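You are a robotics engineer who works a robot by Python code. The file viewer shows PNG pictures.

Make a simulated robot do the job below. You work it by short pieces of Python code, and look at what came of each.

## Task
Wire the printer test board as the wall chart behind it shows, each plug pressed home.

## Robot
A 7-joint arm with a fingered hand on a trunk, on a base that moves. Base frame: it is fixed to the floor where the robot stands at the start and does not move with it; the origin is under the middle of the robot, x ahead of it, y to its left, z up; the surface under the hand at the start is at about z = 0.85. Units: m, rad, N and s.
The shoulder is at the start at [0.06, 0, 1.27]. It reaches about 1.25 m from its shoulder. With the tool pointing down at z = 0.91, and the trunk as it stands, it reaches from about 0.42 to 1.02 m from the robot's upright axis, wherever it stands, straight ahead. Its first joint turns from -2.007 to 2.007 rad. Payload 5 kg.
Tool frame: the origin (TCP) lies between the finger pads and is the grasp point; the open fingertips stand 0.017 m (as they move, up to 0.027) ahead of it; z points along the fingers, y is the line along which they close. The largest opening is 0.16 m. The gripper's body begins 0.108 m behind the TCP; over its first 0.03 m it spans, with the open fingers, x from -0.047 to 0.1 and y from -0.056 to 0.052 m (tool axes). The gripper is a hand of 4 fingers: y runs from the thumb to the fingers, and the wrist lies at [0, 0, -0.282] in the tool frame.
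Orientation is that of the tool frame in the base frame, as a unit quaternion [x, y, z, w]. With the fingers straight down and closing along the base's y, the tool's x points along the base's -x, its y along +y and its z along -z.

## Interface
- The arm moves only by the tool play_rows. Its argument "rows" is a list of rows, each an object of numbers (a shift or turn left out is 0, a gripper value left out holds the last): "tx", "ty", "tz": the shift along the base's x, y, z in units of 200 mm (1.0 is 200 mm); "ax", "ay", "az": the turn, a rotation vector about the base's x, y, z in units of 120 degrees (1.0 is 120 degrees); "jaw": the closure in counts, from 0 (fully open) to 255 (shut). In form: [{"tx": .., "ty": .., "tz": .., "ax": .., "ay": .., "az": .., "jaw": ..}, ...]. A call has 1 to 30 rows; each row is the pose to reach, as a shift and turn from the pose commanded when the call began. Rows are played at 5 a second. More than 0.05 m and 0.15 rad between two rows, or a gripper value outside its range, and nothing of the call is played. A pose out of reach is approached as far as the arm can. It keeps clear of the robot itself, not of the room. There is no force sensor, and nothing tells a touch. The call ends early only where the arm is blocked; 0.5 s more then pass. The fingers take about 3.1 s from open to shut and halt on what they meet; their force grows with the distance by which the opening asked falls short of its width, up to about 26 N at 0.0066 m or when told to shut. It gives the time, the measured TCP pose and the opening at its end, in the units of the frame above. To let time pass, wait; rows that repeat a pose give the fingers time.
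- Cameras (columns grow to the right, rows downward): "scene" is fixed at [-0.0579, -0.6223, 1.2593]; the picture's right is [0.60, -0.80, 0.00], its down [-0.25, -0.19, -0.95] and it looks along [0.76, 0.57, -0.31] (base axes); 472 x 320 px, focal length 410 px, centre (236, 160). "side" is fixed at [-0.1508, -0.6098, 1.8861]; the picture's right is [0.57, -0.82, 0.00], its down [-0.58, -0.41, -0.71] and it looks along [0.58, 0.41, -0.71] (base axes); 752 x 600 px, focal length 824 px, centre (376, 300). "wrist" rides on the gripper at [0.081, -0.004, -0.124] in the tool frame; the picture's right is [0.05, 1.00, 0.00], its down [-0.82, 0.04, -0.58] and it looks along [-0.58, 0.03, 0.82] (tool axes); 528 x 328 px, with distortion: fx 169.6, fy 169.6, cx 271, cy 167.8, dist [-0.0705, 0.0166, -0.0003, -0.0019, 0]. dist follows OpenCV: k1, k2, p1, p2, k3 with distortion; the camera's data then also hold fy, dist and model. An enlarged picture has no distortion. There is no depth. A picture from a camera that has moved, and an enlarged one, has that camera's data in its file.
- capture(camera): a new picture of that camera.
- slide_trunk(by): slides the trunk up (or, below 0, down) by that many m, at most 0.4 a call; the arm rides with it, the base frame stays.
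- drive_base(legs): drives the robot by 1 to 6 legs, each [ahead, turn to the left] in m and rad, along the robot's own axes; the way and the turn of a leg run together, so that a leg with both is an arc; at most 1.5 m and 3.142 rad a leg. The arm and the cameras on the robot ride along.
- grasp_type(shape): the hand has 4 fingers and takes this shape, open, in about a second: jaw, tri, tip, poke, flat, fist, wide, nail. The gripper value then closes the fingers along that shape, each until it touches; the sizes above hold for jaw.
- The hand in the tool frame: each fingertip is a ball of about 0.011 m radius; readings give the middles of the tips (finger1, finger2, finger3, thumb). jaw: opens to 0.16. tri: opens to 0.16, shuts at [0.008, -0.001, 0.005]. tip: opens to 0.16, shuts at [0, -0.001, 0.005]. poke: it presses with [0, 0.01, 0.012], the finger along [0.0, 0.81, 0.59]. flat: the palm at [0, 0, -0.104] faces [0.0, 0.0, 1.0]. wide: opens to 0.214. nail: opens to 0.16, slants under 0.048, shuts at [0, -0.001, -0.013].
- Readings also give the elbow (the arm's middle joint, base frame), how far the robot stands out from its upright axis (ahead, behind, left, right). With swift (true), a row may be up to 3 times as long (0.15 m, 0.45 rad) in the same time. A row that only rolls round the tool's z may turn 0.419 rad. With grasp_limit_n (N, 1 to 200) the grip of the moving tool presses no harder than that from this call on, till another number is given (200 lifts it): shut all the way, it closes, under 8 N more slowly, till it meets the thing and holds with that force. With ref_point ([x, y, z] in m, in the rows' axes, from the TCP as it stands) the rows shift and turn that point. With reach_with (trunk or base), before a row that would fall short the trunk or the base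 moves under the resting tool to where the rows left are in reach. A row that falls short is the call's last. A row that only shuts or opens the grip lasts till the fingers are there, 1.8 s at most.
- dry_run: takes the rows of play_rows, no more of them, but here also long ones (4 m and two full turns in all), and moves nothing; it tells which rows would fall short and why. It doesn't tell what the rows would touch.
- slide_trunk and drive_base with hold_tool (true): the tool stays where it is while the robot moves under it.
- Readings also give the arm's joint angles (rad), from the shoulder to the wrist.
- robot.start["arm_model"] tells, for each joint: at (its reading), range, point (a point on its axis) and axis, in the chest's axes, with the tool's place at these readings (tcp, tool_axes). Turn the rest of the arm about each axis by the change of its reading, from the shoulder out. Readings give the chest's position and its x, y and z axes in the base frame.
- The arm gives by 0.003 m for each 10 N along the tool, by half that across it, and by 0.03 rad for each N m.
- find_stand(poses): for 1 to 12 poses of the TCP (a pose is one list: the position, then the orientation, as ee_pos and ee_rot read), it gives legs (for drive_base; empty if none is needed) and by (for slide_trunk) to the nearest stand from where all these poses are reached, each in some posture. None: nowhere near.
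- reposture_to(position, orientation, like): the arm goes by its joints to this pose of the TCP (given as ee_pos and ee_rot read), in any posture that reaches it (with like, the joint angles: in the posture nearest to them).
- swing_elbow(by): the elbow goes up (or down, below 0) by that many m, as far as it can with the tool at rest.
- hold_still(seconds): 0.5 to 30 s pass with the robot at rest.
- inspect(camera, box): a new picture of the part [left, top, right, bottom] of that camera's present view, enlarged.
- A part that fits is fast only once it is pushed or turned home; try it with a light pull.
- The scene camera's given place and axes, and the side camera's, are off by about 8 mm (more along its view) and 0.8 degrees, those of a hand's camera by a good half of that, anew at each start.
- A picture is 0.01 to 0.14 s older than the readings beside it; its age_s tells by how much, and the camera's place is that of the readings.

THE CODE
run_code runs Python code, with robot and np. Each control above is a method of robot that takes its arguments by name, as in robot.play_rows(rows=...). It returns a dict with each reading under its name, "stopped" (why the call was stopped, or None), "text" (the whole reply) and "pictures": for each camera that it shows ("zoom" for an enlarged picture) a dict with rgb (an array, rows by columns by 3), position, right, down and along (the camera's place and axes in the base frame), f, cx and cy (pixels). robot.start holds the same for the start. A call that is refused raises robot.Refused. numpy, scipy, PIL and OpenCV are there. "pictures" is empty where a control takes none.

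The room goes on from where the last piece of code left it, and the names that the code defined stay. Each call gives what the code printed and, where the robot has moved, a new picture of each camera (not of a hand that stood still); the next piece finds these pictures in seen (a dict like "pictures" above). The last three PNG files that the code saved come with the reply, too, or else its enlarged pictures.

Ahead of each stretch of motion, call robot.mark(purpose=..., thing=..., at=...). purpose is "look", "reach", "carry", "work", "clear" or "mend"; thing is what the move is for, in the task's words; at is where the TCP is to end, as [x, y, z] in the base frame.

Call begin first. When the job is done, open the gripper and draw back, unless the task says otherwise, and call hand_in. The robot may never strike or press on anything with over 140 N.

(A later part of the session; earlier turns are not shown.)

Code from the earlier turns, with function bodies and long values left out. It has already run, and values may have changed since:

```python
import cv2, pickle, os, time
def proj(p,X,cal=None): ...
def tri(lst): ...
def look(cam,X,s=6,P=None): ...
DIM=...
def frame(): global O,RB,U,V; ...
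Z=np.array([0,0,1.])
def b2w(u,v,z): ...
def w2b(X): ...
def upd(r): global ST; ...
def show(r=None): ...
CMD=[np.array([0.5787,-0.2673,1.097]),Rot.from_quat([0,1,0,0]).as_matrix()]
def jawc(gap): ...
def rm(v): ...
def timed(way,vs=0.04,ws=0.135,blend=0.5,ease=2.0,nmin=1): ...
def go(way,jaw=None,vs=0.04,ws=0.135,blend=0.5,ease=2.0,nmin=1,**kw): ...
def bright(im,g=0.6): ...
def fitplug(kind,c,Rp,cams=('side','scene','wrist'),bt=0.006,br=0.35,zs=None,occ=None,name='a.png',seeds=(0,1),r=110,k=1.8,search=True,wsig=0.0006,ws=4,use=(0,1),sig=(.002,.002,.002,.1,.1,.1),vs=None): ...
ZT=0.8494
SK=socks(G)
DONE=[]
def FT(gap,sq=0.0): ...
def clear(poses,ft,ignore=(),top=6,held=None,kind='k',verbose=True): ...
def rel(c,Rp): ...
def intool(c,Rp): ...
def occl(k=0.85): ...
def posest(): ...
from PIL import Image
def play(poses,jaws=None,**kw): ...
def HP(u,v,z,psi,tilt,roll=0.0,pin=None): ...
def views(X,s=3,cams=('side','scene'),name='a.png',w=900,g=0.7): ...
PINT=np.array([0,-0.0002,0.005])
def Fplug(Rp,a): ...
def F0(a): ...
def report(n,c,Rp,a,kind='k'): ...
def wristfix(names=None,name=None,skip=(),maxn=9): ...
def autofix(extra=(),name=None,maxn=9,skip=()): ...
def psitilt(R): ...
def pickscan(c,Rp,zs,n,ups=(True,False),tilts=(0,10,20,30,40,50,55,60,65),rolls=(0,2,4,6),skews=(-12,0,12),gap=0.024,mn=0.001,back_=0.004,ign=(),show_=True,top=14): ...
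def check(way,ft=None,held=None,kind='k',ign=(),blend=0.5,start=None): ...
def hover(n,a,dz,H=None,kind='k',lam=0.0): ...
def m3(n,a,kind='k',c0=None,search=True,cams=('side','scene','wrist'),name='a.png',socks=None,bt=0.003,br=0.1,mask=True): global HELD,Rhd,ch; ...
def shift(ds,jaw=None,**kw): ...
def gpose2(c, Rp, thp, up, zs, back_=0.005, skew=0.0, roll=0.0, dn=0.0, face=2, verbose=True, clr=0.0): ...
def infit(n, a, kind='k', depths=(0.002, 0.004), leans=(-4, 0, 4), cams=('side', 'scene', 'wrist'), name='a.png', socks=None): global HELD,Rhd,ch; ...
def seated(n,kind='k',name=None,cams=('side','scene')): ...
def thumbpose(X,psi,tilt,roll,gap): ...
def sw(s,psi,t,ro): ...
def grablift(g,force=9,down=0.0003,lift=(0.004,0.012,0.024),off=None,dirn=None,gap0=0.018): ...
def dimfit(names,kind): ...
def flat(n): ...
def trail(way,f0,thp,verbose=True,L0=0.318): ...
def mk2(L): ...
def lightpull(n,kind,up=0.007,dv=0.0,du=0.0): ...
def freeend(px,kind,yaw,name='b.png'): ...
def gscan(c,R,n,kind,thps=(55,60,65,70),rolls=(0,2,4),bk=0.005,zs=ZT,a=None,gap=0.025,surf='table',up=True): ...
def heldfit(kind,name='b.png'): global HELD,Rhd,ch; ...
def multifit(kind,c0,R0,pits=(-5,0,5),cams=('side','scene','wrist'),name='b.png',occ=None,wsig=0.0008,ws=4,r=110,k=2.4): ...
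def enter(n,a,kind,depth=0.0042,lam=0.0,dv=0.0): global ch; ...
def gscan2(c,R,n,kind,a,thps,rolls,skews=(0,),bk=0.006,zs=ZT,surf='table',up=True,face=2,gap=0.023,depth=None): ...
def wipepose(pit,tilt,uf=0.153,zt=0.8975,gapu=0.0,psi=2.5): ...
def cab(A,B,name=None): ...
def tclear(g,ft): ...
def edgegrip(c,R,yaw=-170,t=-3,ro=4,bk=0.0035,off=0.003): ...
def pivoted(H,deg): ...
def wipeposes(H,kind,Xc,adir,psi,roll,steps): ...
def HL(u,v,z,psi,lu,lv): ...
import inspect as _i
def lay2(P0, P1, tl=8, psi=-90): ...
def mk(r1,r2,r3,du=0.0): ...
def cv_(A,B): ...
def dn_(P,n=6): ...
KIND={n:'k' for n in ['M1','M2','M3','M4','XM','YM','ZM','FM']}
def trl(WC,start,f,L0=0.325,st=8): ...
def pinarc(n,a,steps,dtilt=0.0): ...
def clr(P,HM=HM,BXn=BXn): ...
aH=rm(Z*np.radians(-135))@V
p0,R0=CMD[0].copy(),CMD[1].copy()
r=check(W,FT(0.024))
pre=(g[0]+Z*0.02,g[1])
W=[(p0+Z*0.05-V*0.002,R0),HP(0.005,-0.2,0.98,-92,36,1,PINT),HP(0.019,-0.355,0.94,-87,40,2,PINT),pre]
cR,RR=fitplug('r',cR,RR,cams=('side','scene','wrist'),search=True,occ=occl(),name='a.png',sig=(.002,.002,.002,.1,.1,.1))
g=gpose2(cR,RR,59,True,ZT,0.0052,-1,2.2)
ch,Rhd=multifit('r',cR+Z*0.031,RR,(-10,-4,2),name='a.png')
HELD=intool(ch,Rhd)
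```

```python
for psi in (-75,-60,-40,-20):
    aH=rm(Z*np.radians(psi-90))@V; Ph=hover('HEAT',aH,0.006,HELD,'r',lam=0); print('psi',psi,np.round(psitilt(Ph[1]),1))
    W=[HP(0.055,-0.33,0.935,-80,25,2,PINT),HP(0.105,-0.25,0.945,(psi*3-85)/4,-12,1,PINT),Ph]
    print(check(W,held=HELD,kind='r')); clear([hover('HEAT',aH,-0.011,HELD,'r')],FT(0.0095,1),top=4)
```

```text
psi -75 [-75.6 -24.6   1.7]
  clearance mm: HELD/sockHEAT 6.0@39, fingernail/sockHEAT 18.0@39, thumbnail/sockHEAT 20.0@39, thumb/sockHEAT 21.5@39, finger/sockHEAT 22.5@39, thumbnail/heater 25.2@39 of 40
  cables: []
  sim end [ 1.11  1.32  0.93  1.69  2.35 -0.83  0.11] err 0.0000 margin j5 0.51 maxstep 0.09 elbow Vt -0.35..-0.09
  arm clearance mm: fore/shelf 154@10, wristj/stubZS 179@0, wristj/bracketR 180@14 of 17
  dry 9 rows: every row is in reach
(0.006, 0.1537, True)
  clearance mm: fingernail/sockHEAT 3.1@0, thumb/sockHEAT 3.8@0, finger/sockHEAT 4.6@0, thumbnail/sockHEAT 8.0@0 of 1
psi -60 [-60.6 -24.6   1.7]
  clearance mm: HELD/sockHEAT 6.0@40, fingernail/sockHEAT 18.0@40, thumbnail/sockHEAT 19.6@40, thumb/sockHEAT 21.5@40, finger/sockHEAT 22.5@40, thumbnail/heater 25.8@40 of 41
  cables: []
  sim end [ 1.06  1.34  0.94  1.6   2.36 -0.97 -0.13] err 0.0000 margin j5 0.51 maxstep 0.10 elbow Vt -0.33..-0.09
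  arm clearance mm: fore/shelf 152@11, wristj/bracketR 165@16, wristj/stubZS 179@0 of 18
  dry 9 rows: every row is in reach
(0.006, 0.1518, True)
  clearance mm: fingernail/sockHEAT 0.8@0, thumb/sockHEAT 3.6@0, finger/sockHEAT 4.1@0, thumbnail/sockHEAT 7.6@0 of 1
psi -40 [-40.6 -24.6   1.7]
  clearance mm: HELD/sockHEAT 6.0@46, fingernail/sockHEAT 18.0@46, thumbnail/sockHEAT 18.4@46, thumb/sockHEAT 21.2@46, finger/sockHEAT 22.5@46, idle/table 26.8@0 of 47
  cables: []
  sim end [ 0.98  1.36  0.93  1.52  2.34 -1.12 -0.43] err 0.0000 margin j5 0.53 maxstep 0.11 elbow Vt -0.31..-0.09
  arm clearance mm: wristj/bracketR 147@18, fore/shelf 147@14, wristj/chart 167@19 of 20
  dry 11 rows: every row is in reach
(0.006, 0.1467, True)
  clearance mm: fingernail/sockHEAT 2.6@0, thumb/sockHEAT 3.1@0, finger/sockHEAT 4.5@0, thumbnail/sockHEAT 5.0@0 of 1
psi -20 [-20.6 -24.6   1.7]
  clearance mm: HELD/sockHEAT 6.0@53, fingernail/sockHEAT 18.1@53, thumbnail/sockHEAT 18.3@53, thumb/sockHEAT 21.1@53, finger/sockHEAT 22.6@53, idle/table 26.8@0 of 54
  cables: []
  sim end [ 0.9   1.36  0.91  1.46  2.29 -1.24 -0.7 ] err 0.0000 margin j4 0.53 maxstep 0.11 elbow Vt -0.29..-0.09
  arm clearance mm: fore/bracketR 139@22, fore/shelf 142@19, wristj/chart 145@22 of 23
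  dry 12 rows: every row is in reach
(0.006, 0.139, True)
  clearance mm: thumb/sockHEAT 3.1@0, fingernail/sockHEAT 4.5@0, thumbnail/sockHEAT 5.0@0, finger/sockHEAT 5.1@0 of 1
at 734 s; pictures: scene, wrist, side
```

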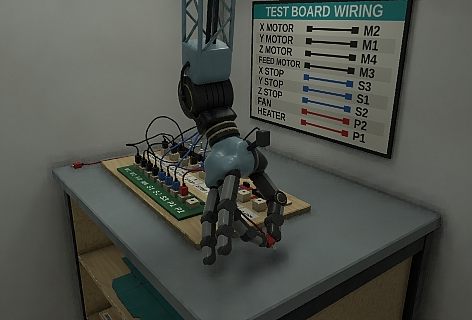

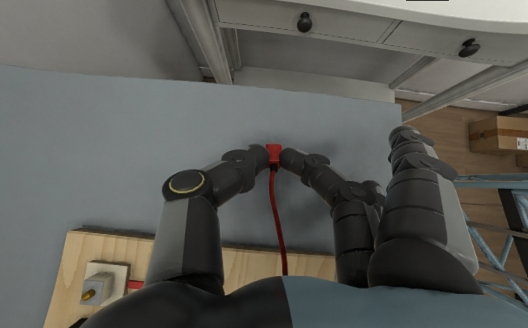

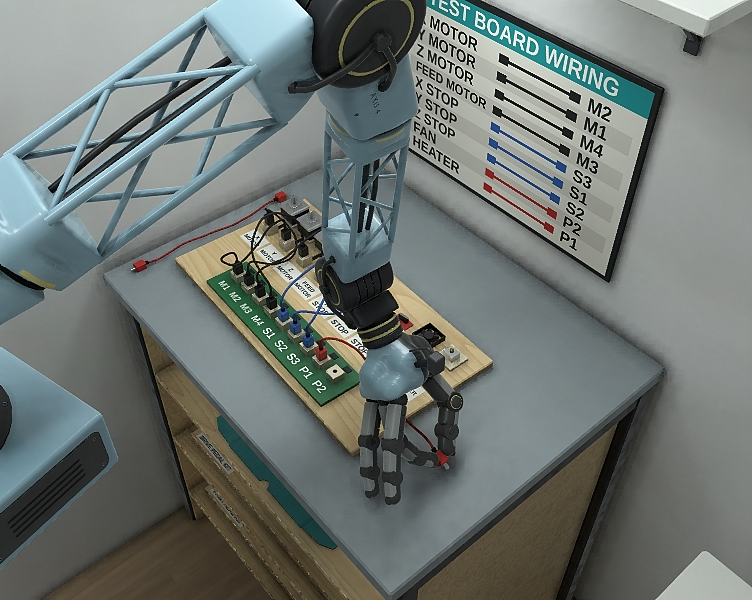

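```python
aH=rm(Z*np.radians(-78-90))@V; Ph=hover('HEAT',aH,0.006,HELD,'r',lam=1.0); off=posest(); Ph=(Ph[0]-off,Ph[1])
W=[HP(0.055,-0.33,0.935,-82,25,2,PINT),HP(0.108,-0.248,0.945,-79,-12,1,PINT),Ph]
robot.mark(purpose='carry',thing='red plug to HEATER',at=Ph[0].tolist())
go(W,None,vs=0.03,ws=0.11); show(); m3('HEAT',aH,'r',br=0.2)
```

```text
t 736.9 stop None pos [0.5966, -0.1967, 0.9208] rot [-0.654, 0.729, 0.147, 0.142] gap 0.0082
 tips [[0.0301, 0.0997, 0.0031], [-0.0005, 0.0119, 0.0045], [-0.0304, 0.1001, 0.0019], [0.0005, -0.0177, 0.0038]]
 q [1.112, 1.304, 0.916, 1.71, 2.328, -0.785, 0.182] elbow [0.2412, -0.4207, 1.4587]
  no socket for wrist fix
scores [np.float64(0.294)]
uvz [ 0.116  -0.2223  0.9099] yaw(board),pitch,roll [ 125.5   90.  -155.3] low 0.8889 wcam [-0.  0. -0.] sd [0.11 0.28 0.22] [0.9 1.1 0.3] [(15, 0.0), (33, 0.48), (130, 0.59)] 14s
  tip - slot (u,v,z) mm [-0.85  1.39  3.3 ] side tilt -0.0 twist 1.2 lean -0.0 hand tilt -23.6
  finger, thumb in plug frame [ -6.6 -13.6   3.4] [-6.  16.   4.3]
at 737 s; pictures: scene, wrist, side, a.png
```

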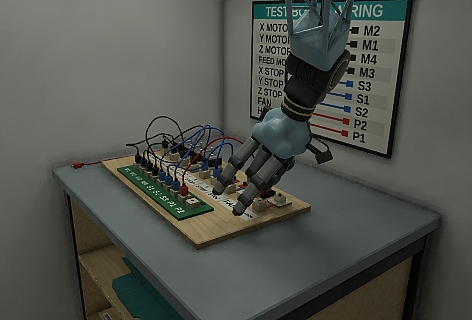

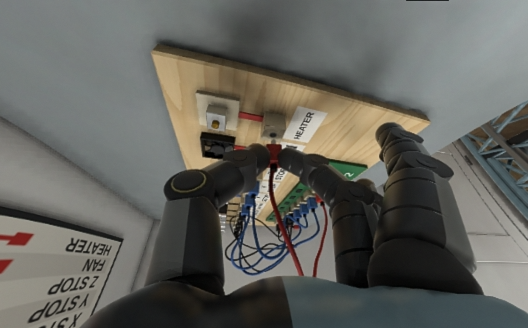

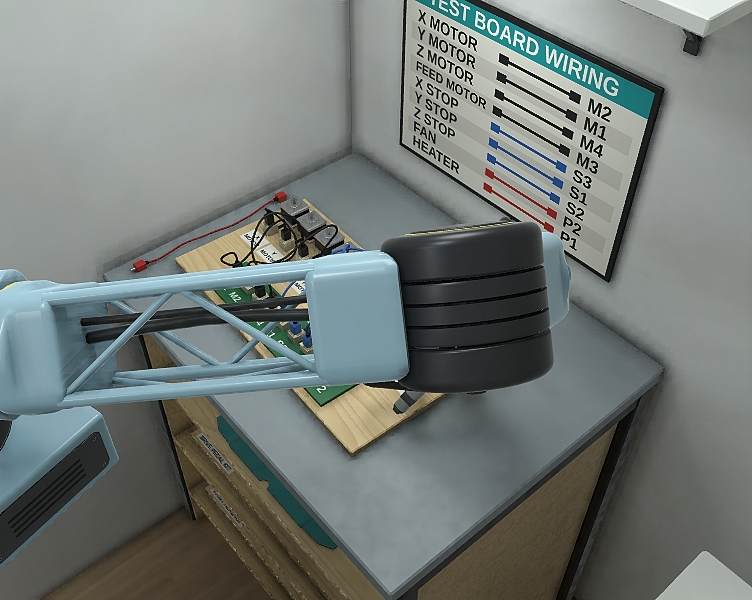

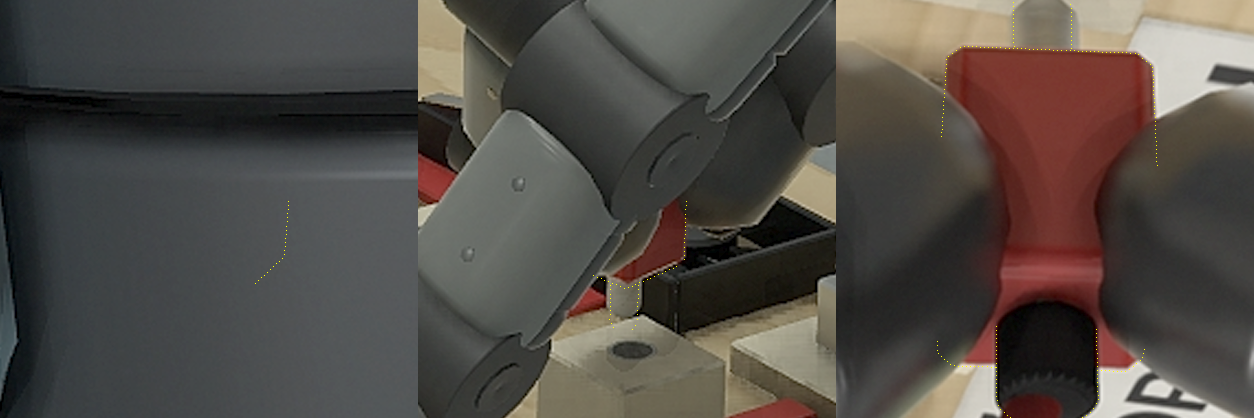

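```python
Xm=SK['HEAT']+Z*0.004; pw=look('wrist',Xm,6); psn=look('scene',Xm,6)
def crop(p,X,r,k):
    x=np.ravel(proj(p,X))[:2]; x0,y0=int(x[0]-r),int(x[1]-r); im=cv2.resize(bright(p['rgb'],0.8)[y0:y0+2*r,x0:x0+2*r],None,fx=k,fy=k,interpolation=cv2.INTER_CUBIC); return im,(x0,y0,k)
iw,tw=crop(pw,Xm,100,4); isn,ts=crop(psn,Xm,40,10); print(tw,ts)
for im,p,t in((iw,pw,tw),(isn,psn,ts)):
    for X,col in((SK['HEAT'],(0,255,0)),(ch+Rhd[:,0]*0.021,(255,255,0))):
        x=(np.ravel(proj(p,X))[:2]-t[:2]+0.5)*t[2]-0.5; cv2.circle(im,(int(x[0]),int(x[1])),3,col,-1); print(x.round(0))
Image.fromarray(np.hstack([iw,isn])).save('a.png')
```

```text
(163, 66, 4) (195, 120, 10)
[401. 330.]
[413. 413.]
[410. 508.]
[369. 415.]
at 737 s; pictures: a.png
```

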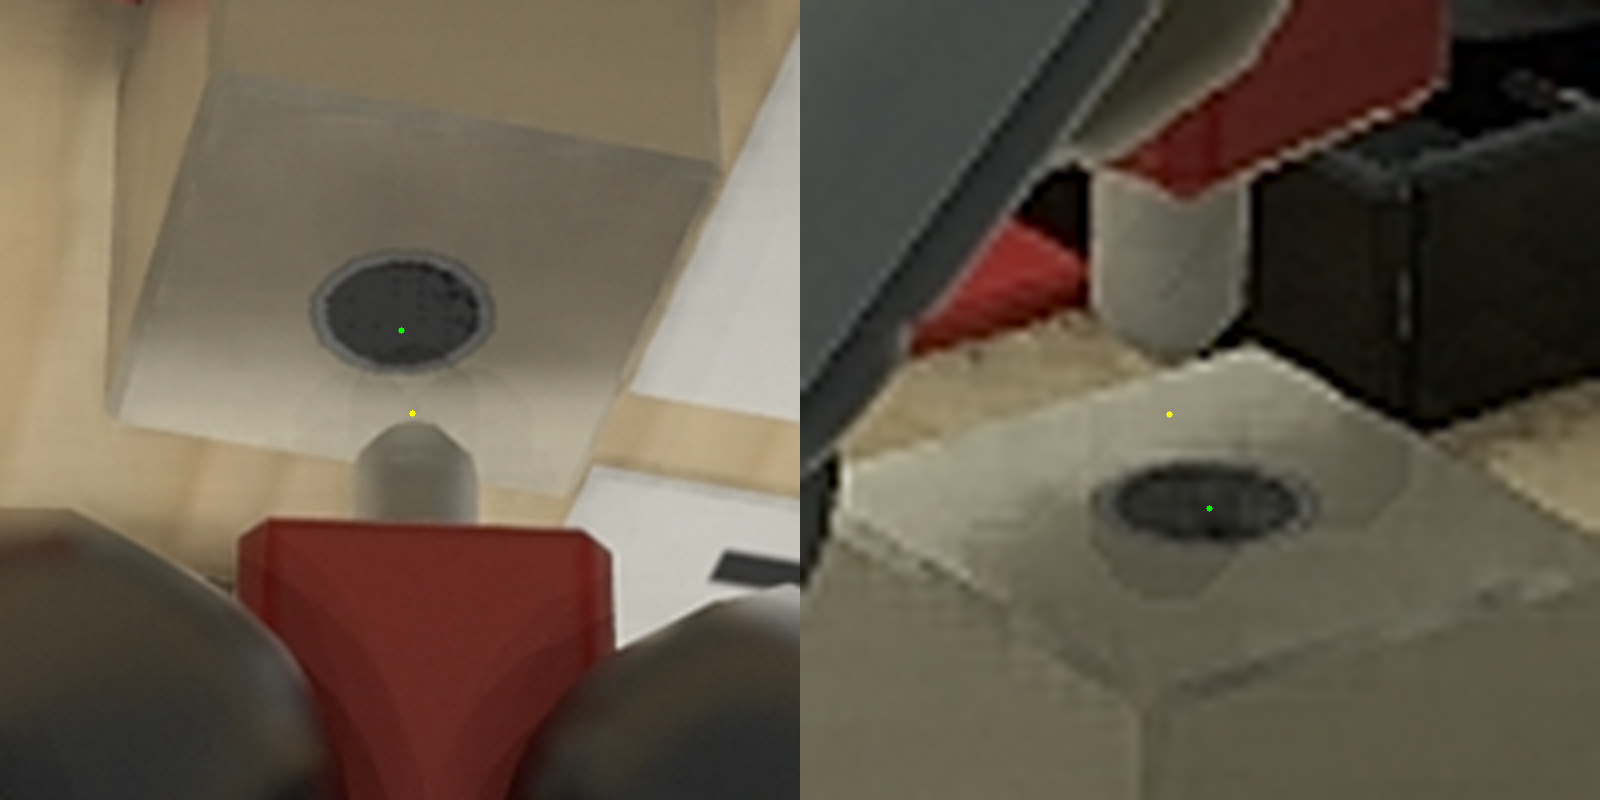

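```python
def px(t,x,y): return np.array(t[:2])+(np.array([x,y])+0.5)/t[2]-0.5
Xh,eh=tri([(pw,px(tw,403,313)),(psn,px(ts,405,502))]); Xp,ep=tri([(pw,px(tw,413,439)),(psn,px(ts,370,343))])
print(((Xh-SK['HEAT'])@RB*1e3).round(2),eh,((Xp-Xh)@RB*1e3).round(2),ep)
wristfix(['HEAT']); ch,Rhd=multifit('r',ch+Z*0.001,Rhd,(-3,0,3),cams=('scene','wrist'),name='a.png',wsig=1e-4,ws=6); report('HEAT',ch,Rhd,aH,'r'); rel(ch,Rhd)
```

```text
[-0.06 -0.25 -0.1 ] [0.0004937479334560938, 0.0004937479334561293] [-0.73  1.31  5.78] [0.0005220268770342694, 0.0005220268770341756]
  wrist fix [-0.1   0.43  0.08] [-0.04 -0.01 -0.  ] {'HEAT': 0.0}
  uvz [ 0.1161 -0.2219  0.9102] ypr [ 99.1  89.3 178.7] [(33, 0.61), (129, 0.67)] [100, 106, 102] wcam [-0. -0. -0.]
Traceback (most recent call last):
  File "code428", line 4, in <module>
    wristfix(['HEAT']); ch,Rhd=multifit('r',ch+Z*0.001,Rhd,(-3,0,3),cams=('scene','wrist'),name='a.png',wsig=1e-4,ws=6); report('HEAT',ch,Rhd,aH,'r'); rel(ch,Rhd)
                               ~~~~~~~~^^^^^^^^^^^^^^^^^^^^^^^^^^^^^^^^^^^^^^^^^^^^^^^^^^^^^^^^^^^^^^^^^^^^^^^^^^^^^^^^
  File "code301", line 13, in multifit
    if name: Image.fromarray(np.hstack([bright(draw(p,place(kind,c,R),c,r,k,occ),0.7) for p in vs])).save(name)
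                                               ~~~~^^^^^^^^^^^^^^^^^^^^^^^^^^^^^
  File "code11", line 81, in draw
    q=crop(p,X,r,k); im=q['rgb'].copy()
                        ~^^^^^^^
TypeError: tuple indices must be integers or slices, not str
at 737 s; pictures: 2775_zoom.png, 2776_zoom.png, 2777_zoom.png
```

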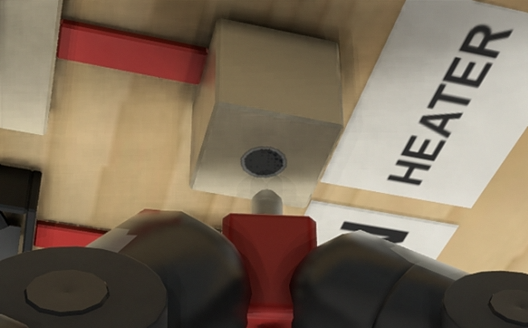

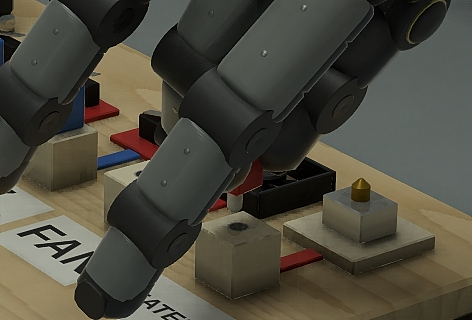

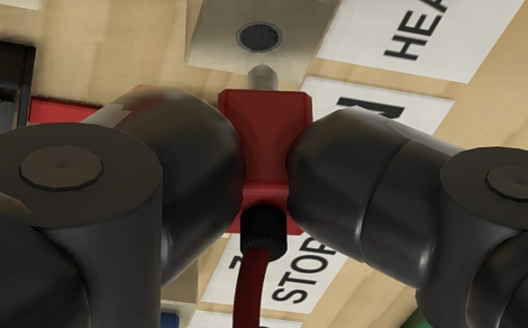

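```python
import linecache,re
found=[]
for k in list(linecache.cache.keys()):
    if str(k).startswith('code'):
        src=''.join(linecache.getlines(k))
        for m in re.finditer(r'^def (crop|px)\(.*?(?=^\S)',src+'\n#',flags=re.S|re.M): found.append((k,m.group(0)))
for k,s in found: print(k,s)
```

```text
code10 def crop(p,X,r=100,k=2,im=None):
    uv=proj(p,X)[0]; im=p['rgb'] if im is None else im
    A=np.array([[k,0,(r-uv[0])*k+0.5*k-0.5],[0,k,(r-uv[1])*k+0.5*k-0.5]])
    q=meta(p); q['rgb']=cv2.warpAffine(im,A,(int(2*r*k),int(2*r*k)),flags=cv2.INTER_CUBIC)
    q['f']=p['f']*k; q['cx']=(p['cx']+r-uv[0])*k; q['cy']=(p['cy']+r-uv[1])*k
    return q

code427 def crop(p,X,r,k):
    x=np.ravel(proj(p,X))[:2]; x0,y0=int(x[0]-r),int(x[1]-r); im=cv2.resize(bright(p['rgb'],0.8)[y0:y0+2*r,x0:x0+2*r],None,fx=k,fy=k,interpolation=cv2.INTER_CUBIC); return im,(x0,y0,k)

code428 def px(t,x,y): return np.array(t[:2])+(np.array([x,y])+0.5)/t[2]-0.5
at 737 s; pictures: none, as the robot has not moved
```

```python
exec([s for k,s in found if k=='code10'][0],globals())
ch,Rhd=multifit('r',ch,Rhd,(-3,0,3),cams=('scene','wrist'),name='a.png',wsig=1e-4,ws=6,r=90,k=3); report('HEAT',ch,Rhd,aH,'r'); rel(ch,Rhd); HELD=intool(ch,Rhd)
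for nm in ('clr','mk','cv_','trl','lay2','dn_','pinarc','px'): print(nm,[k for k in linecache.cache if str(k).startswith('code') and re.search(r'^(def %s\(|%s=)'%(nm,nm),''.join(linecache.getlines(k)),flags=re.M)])
```

```text
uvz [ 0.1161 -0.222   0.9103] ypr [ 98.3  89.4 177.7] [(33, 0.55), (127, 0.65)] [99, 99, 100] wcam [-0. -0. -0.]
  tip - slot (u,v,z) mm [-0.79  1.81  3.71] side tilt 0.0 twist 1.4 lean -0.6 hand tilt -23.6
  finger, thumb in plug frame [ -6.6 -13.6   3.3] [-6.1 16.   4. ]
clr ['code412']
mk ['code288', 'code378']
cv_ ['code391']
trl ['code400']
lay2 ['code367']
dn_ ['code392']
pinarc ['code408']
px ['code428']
at 737 s; pictures: a.png
```

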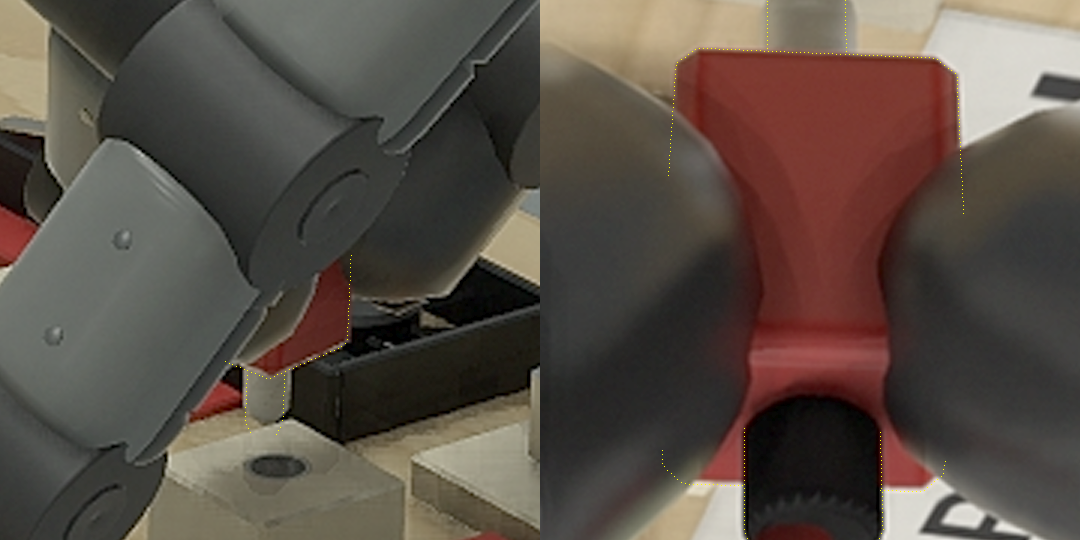

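```python
robot.mark(purpose='carry',thing='red plug into HEATER',at=(CMD[0]-Z*0.01).tolist())
shift([(0.3,-0.6,-0.5),(0.7,-1.4,-1.6),(0.75,-1.5,-3.4),(0.75,-1.5,-5.8),(0.75,-1.5,-8.0),(0.75,-1.5,-9.5),(0.75,-1.5,-10.0)]); show()
infit('HEAT',aH,'r',depths=(0.004,0.006),leans=(-2,2),cams=('scene','wrist'),socks=['P2'])
```

```text
t 738.8 stop None pos [0.5969, -0.1992, 0.9126] rot [-0.653, 0.729, 0.146, 0.143] gap 0.0066
 tips [[0.03, 0.1028, 0.0007], [-0.0001, 0.0112, 0.0046], [-0.0301, 0.1039, 0.0011], [-0.0003, -0.0165, 0.0041]]
 q [1.114, 1.316, 0.909, 1.703, 2.321, -0.778, 0.175] elbow [0.2397, -0.423, 1.4492]
  no socket for wrist fix
  tip - slot (u,v,z) mm [ 0.05 -0.02 -4.91] side tilt 2.0 twist 0.6 lean -0.8 hand tilt -23.6
   [(20, 0.55), (103, 0.76)] [89, 87, 85, 76]
  finger, thumb in plug frame [ -8.  -12.9   5.7] [-6.8 14.8  5.8]
at 739 s; pictures: scene, wrist, side, a.png
```

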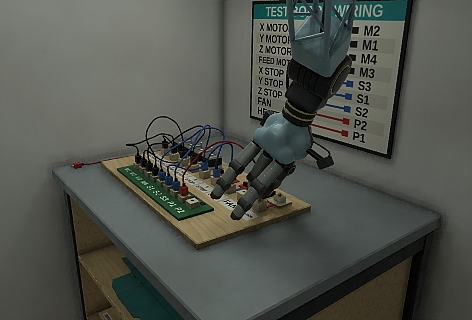

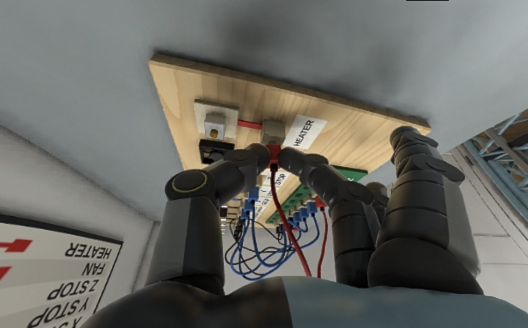

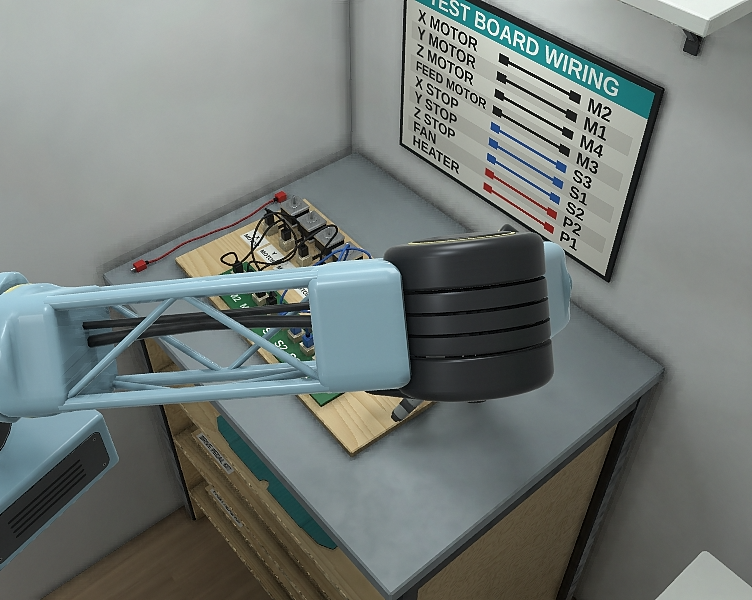

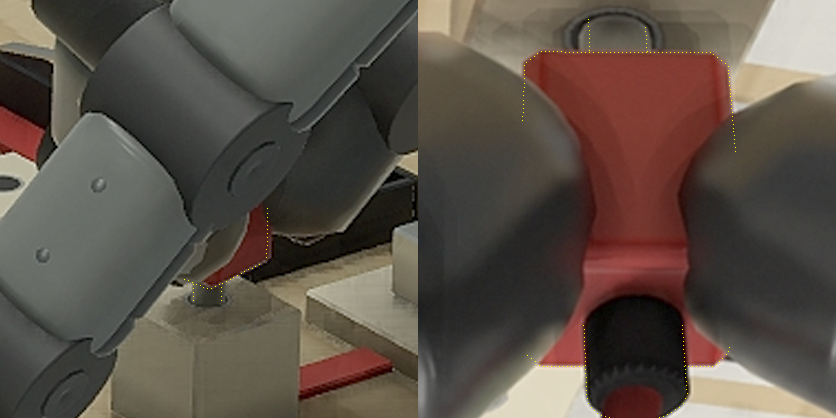

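```python
robot.mark(purpose='work',thing='press red plug into HEATER',at=(CMD[0]-Z*0.009).tolist())
shift([(0,0.1,-0.5),(0.1,0.2,-1.6),(0.1,0.3,-3.2),(0.1,0.4,-4.9),(0.1,0.4,-6.2),(0.1,0.4,-6.8)],255,grasp_limit_n=17); show()
def infit2(n,a,kind,depths,leans=(-2,2),cams=('scene','wrist')):
    # as infit, but the hand camera's place is fitted with the plug
    global ch,Rhd,HELD
    best=None
    for d in depths:
        c0=SK[n]-Z*d+Z*(0.010+DIM[kind][3]); F,k=Fplug(Rhd,a); R0=F0(a)@F.T@Rhd
        c,R=multifit(kind,c0,R0,leans,cams=cams,name='a.png',wsig=0.001,ws=6,r=95,k=2.6); report(n,c,R,a,kind); best=(c,R)
    ch,Rhd=best; rel(ch,Rhd); HELD=intool(ch,Rhd)
infit2('HEAT',aH,'r',(0.009,))
```

```text
t 740.3 stop None pos [0.5954, -0.1982, 0.9091] rot [-0.653, 0.729, 0.145, 0.144] gap 0.0079
 tips [[0.0304, 0.0939, 0.0036], [0.0006, 0.0107, 0.0035], [-0.0308, 0.0935, 0.0037], [-0.0001, -0.0156, 0.0031]]
 q [1.11, 1.323, 0.906, 1.7, 2.318, -0.775, 0.175] elbow [0.2382, -0.4262, 1.4461]
  uvz [ 0.1173 -0.2241  0.8993] ypr [ 47.1  87.1 126.6] [(23, 0.52), (114, 0.6)] [80, 78] wcam [-0.3 -0.   0. ]
  tip - slot (u,v,z) mm [ 1.17  0.3  -7.23] side tilt 2.3 twist 1.6 lean -1.6 hand tilt -23.6
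  finger, thumb in plug frame [ -6.6 -12.4   5.4] [-5.5 13.9  4.6]
at 740 s; pictures: scene, wrist, side, a.png
```

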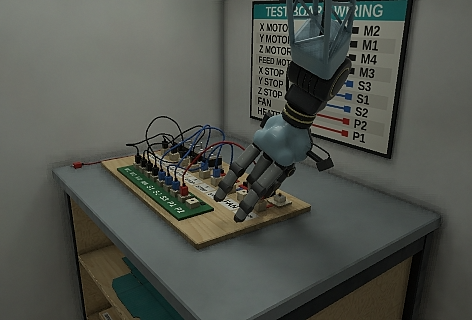

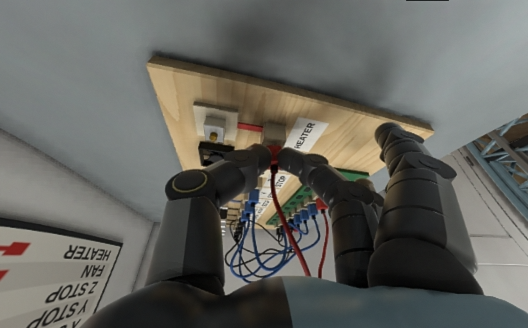

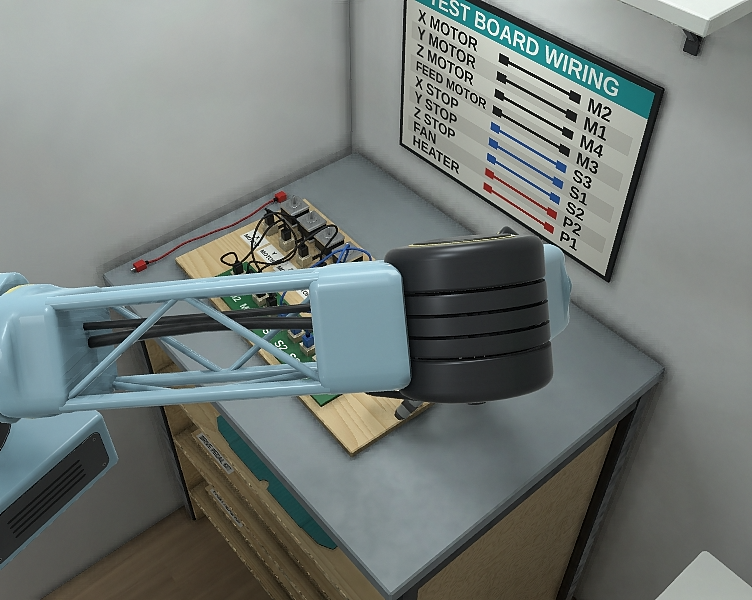

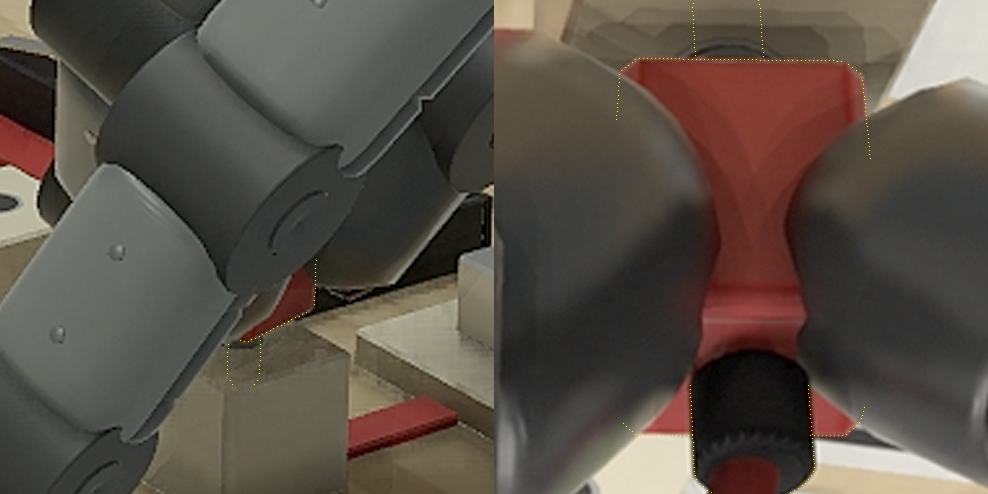

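```python
shift([(0.5,0.3,-0.5),(1.0,0.5,-1.8),(1.1,0.6,-3.5),(1.1,0.6,-5.1),(1.1,0.6,-6.2)],255,grasp_limit_n=21); show()
infit2('HEAT',aH,'r',(0.0108,))
```

```text
t 741.5 stop None pos [0.5977, -0.1983, 0.9043] rot [-0.653, 0.729, 0.146, 0.143] gap 0.0083
 tips [[0.0304, 0.0939, 0.0036], [0.0005, 0.0095, 0.0034], [-0.0308, 0.0935, 0.0037], [-0.0001, -0.0156, 0.0031]]
 q [1.105, 1.33, 0.904, 1.691, 2.316, -0.775, 0.173] elbow [0.2447, -0.4232, 1.445]
  uvz [ 0.1175 -0.224   0.8955] ypr [100.5  86.8 179.1] [(20, 0.6), (116, 0.57)] [68, 78] wcam [-0.3  0.7 -0.4]
  tip - slot (u,v,z) mm [  0.43   0.75 -11.06] side tilt 0.0 twist 0.7 lean -3.2 hand tilt -23.6
  finger, thumb in plug frame [ -4.5 -11.4   4.2] [-4.3 13.7  3.7]
at 741 s; pictures: scene, wrist, side, a.png
```

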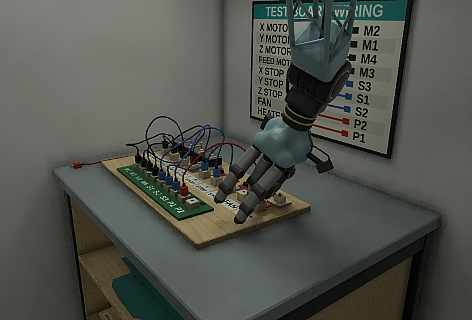

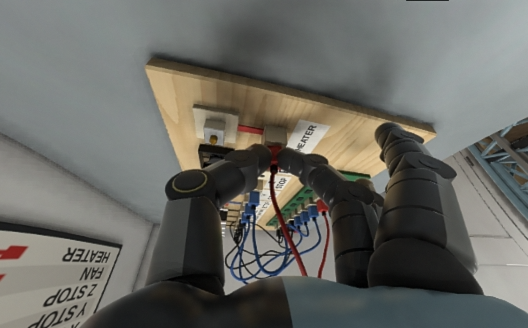

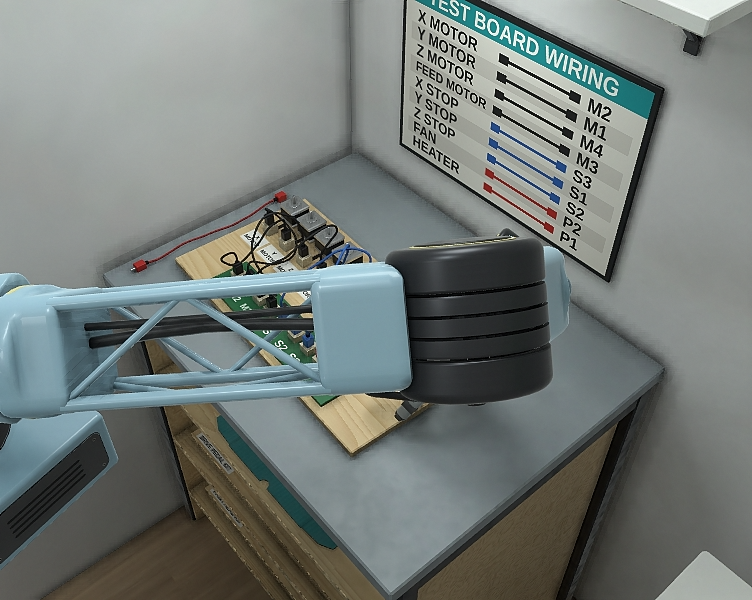

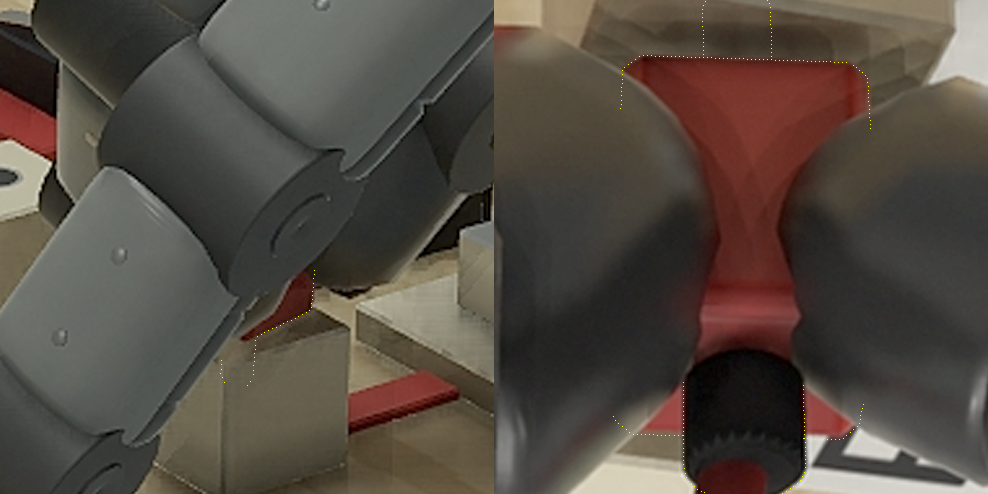

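```python
shift([(0,0.4,-0.9),(0,0.7,-1.8)],255,grasp_limit_n=21); z0=ST['ee_pos'][2]; print(z0,(posest()@RB*1e3).round(1))
robot.mark(purpose='work',thing='light pull on the HEATER plug',at=(CMD[0]+Z*0.008).tolist())
p1,R0=CMD[0].copy(),CMD[1].copy()
play([(p1+Z*0.009*f+(V*-0.0012+U*-0.0006)*min(1,f*1.5),R0) for f in(0.33,0.55,0.8,1)],255,grasp_limit_n=2); show(); print((posest()@RB*1e3).round(1))
infit2('HEAT',aH,'r',(0.0108,))
```

```text
0.9039 [-0.2 -1.1  7.2]
t 743.4 stop None pos [0.5963, -0.1974, 0.9065] rot [-0.654, 0.729, 0.146, 0.142] gap 0.0065
 tips [[0.0298, 0.106, -0.0017], [-0.0002, 0.0121, 0.0054], [-0.0296, 0.1059, -0.0015], [-0.0002, -0.0172, 0.003]]
 q [1.108, 1.325, 0.904, 1.7, 2.316, -0.773, 0.178] elbow [0.2418, -0.4267, 1.4451]
[-0.5 -0.2  1. ]
  uvz [ 0.1171 -0.2232  0.8953] ypr [18.5 88.5 97.5] [(33, 0.58), (127, 0.61)] [96, 96] wcam [ 0.1 -0.2 -0.2]
  tip - slot (u,v,z) mm [  0.8   0.6 -11.3] side tilt 1.4 twist 1.0 lean -0.2 hand tilt -23.6
  finger, thumb in plug frame [ -6.6 -13.8   4. ] [-7.3 15.6  4.6]
at 743 s; pictures: scene, wrist, side, a.png
```

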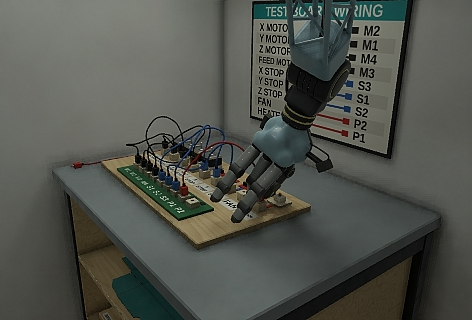

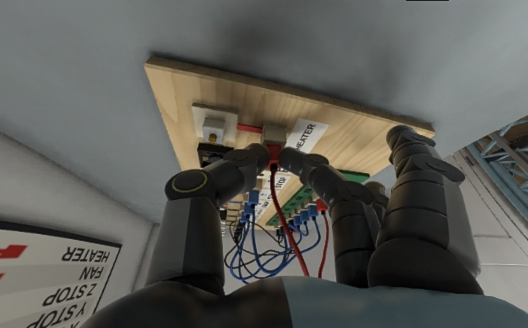

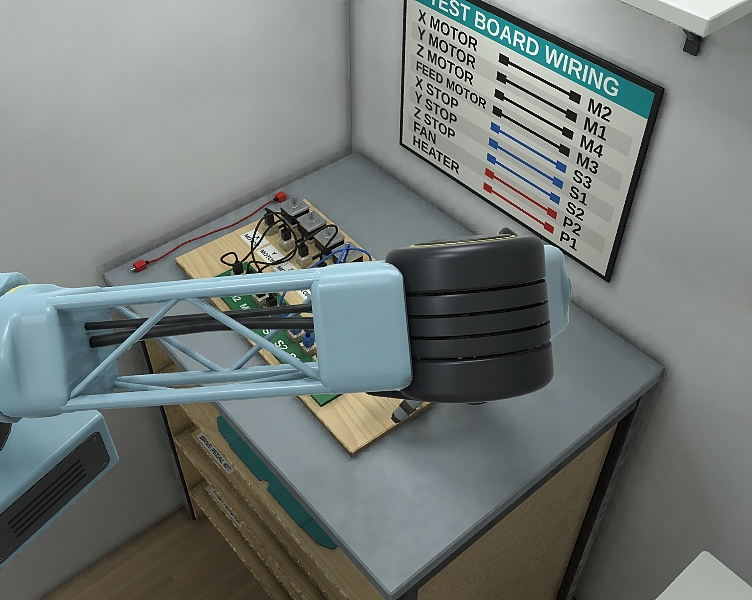

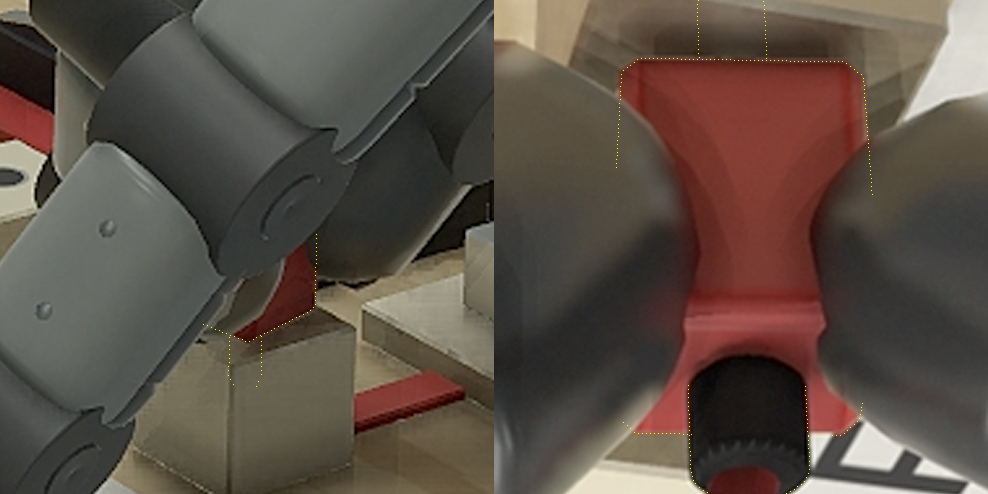

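```python
DONE.append('HEAT'); p0,R0=CMD[0].copy(),CMD[1].copy()
W=[(p0+Z*0.03-V*0.006,R0),HP(0.11,-0.27,1.0,-75,-14,1,PINT),HL(0.02,-0.25,1.07,-65,0,4)]
r=check(W,FT(0.024)); print(r); assert r[2] and r[0]>0.001
robot.mark(purpose='clear',thing='HEATER plug',at=W[-1][0].tolist())
play([(p0+Z*0.002,R0),(p0+Z*0.002,R0),(p0+Z*0.003,R0)]+timed([(p0+Z*0.003,R0)]+W,0.03,0.1,0.5,1.5),[255,jawc(0.025)]+[jawc(0.025)]*(1+len(timed([(p0+Z*0.003,R0)]+W,0.03,0.1,0.5,1.5)))); show()
for n in ('HEAT','P1','S3','S2','ZS'): seated(n,KIND[n])
views(b2w(0.06,-0.15,0.94),3); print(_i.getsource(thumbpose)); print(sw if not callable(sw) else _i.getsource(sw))
```

```text
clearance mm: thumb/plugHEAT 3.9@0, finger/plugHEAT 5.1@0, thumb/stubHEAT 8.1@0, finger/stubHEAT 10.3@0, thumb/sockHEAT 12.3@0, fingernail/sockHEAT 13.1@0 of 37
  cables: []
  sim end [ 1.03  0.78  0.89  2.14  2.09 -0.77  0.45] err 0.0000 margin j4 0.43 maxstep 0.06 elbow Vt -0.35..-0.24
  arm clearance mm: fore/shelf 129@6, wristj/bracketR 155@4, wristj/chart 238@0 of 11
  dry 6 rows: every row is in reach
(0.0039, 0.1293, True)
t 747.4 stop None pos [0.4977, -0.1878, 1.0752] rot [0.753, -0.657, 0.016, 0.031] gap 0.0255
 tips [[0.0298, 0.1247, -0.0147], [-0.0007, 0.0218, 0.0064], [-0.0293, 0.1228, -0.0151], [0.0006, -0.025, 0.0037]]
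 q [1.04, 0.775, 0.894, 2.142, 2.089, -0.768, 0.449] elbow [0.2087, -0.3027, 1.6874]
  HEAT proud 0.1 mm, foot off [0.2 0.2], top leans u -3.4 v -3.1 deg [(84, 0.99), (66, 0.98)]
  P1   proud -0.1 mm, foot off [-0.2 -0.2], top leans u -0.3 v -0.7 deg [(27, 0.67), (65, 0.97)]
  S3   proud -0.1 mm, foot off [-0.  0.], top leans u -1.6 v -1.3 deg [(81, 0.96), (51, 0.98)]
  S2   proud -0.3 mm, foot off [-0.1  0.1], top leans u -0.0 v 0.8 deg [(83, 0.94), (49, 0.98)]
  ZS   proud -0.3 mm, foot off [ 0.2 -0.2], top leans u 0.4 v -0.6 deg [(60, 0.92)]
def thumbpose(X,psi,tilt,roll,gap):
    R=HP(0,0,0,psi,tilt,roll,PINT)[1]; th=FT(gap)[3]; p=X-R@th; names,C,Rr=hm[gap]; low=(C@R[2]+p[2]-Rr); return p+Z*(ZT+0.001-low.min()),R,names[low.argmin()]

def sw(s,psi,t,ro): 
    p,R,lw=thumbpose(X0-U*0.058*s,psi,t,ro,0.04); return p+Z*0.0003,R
at 747 s; pictures: scene, wrist, side, a.png
```

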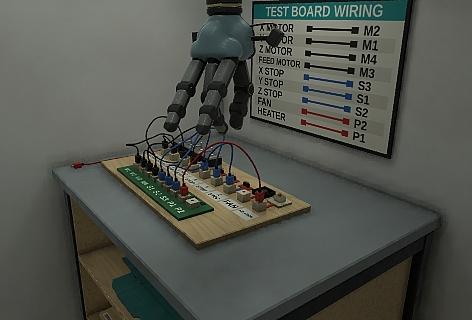

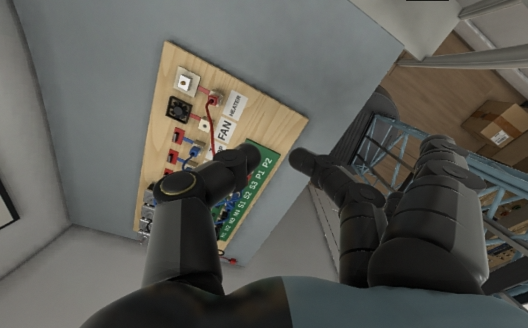

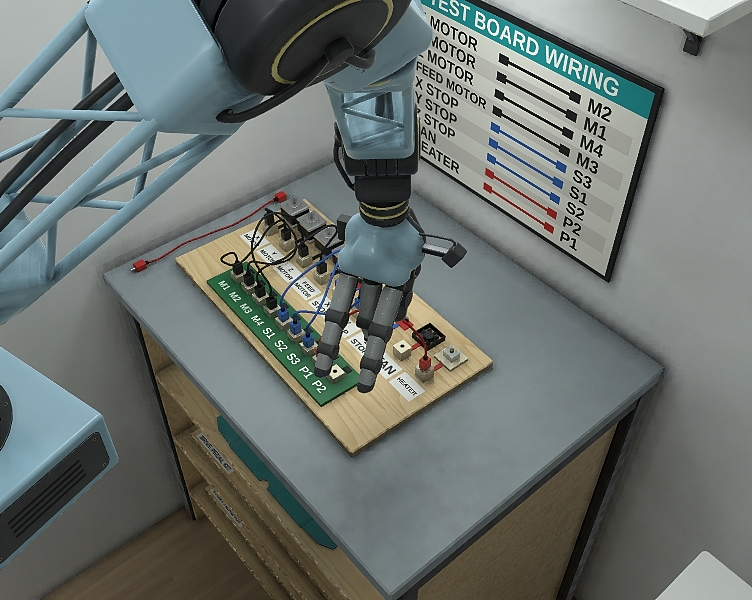

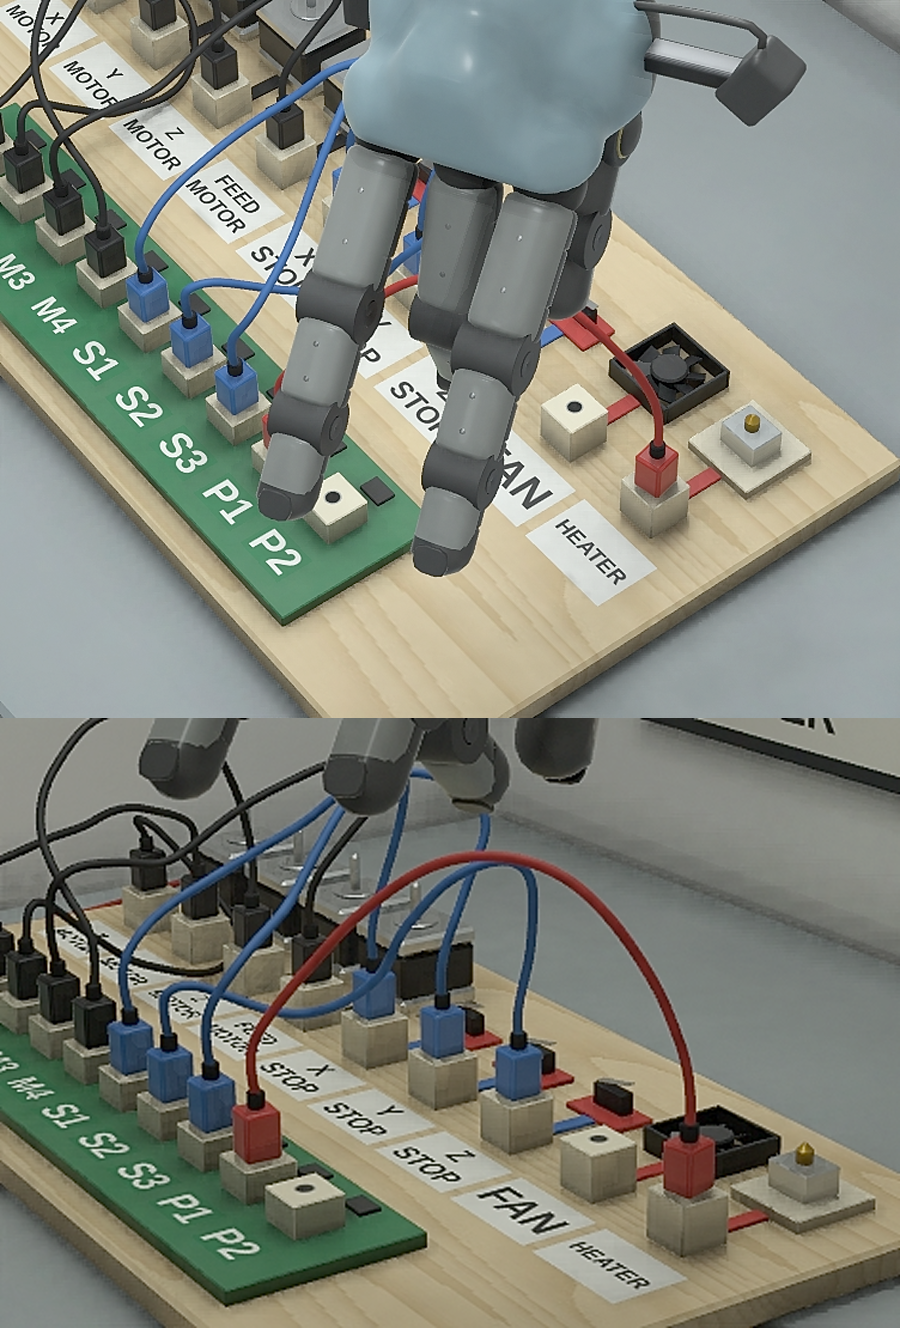

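```python
cA,RA=flat('R2a'); cb,Rb_=flat('R2b'); print(w2b(cA).round(4),w2b(cb).round(4))
o=pickscan(cA,RA,ZT,'R2a',ups=(False,),tilts=(20,30,40,50,55),rolls=(-6,-3,0,3),skews=(-35,-28,-20,-12),gap=0.026,top=14)
ps_=[look('side',b2w(-0.05,0.27,ZT),3.5),look('scene',b2w(-0.05,0.27,ZT),4)]; ims=[]
for p in ps_:
    im=bright(p['rgb'],0.7).copy()
    for u in np.arange(-0.18,0.1,0.02):
        x=np.ravel(proj(p,b2w(u,0.349+0.048*u,ZT))); cv2.circle(im,(int(round(x[0])),int(round(x[1]))),1,(255,255,0),-1)
    for v in np.arange(0.1,0.34,0.02):
        x=np.ravel(proj(p,b2w(-0.17-0.048*v,v,ZT))); cv2.circle(im,(int(round(x[0])),int(round(x[1]))),1,(0,255,0),-1)
    ims.append(cv2.resize(im,(1000,int(1000*im.shape[0]/im.shape[1])),interpolation=cv2.INTER_CUBIC))
Image.fromarray(np.vstack(ims)).save('a.png')
```

```text
uvz [-0.1195  0.2968  0.8562] yaw(board),pitch,roll [-175.8    0.1    0.1] low 0.8493 wcam [0. 0. 0.] sd [0.16 0.22 0.17] [0.5 0.5 0.9] [(91, 0.79), (60, 0.93)] 1s
uvz [0.1952 0.3193 0.856 ] yaw(board),pitch,roll [ 2.7 -0.  -0. ] low 0.8492 wcam [0. 0. 0.] sd [0.39 0.3  0.26] [0.6 0.6 1.6] [(70, 0.33), (40, 0.25)] 1s
[-0.1195  0.2968  0.8563] [0.1952 0.3193 0.8563]
  down tilt 50 roll 3 skew -35 pinch 15.5 clear 0.1 idle/table
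  down tilt 40 roll 0 skew -35 pinch 15.0 clear -0.9 thumbPIP/leftwall
  down tilt 40 roll 3 skew -35 pinch 16.1 clear -3.0 thumbPIP/leftwall
  down tilt 30 roll -3 skew -35 pinch 16.9 clear -3.5 thumbPIP/leftwall
  down tilt 30 roll -6 skew -35 pinch 18.1 clear -4.6 idle/table
  down tilt 30 roll 0 skew -35 pinch 15.6 clear -6.1 thumbPIP/leftwall
  down tilt 40 roll -3 skew -35 pinch 16.3 clear -6.1 idle/table
  down tilt 40 roll -3 skew -28 pinch 16.3 clear -6.1 idle/table
  down tilt 20 roll -6 skew -35 pinch 18.2 clear -6.2 thumbPIP/leftwall
  down tilt 50 roll 3 skew -28 pinch 15.5 clear -6.7 thumbPIP/leftwall
  down tilt 30 roll -6 skew -28 pinch 18.1 clear -7.1 thumbPIP/leftwall
  down tilt 50 roll 0 skew -35 pinch 14.2 clear -7.7 idle/table
  down tilt 50 roll 0 skew -28 pinch 14.2 clear -7.7 idle/table
  down tilt 30 roll 3 skew -35 pinch 16.3 clear -8.4 thumbPIP/leftwall
at 747 s; pictures: a.png
```

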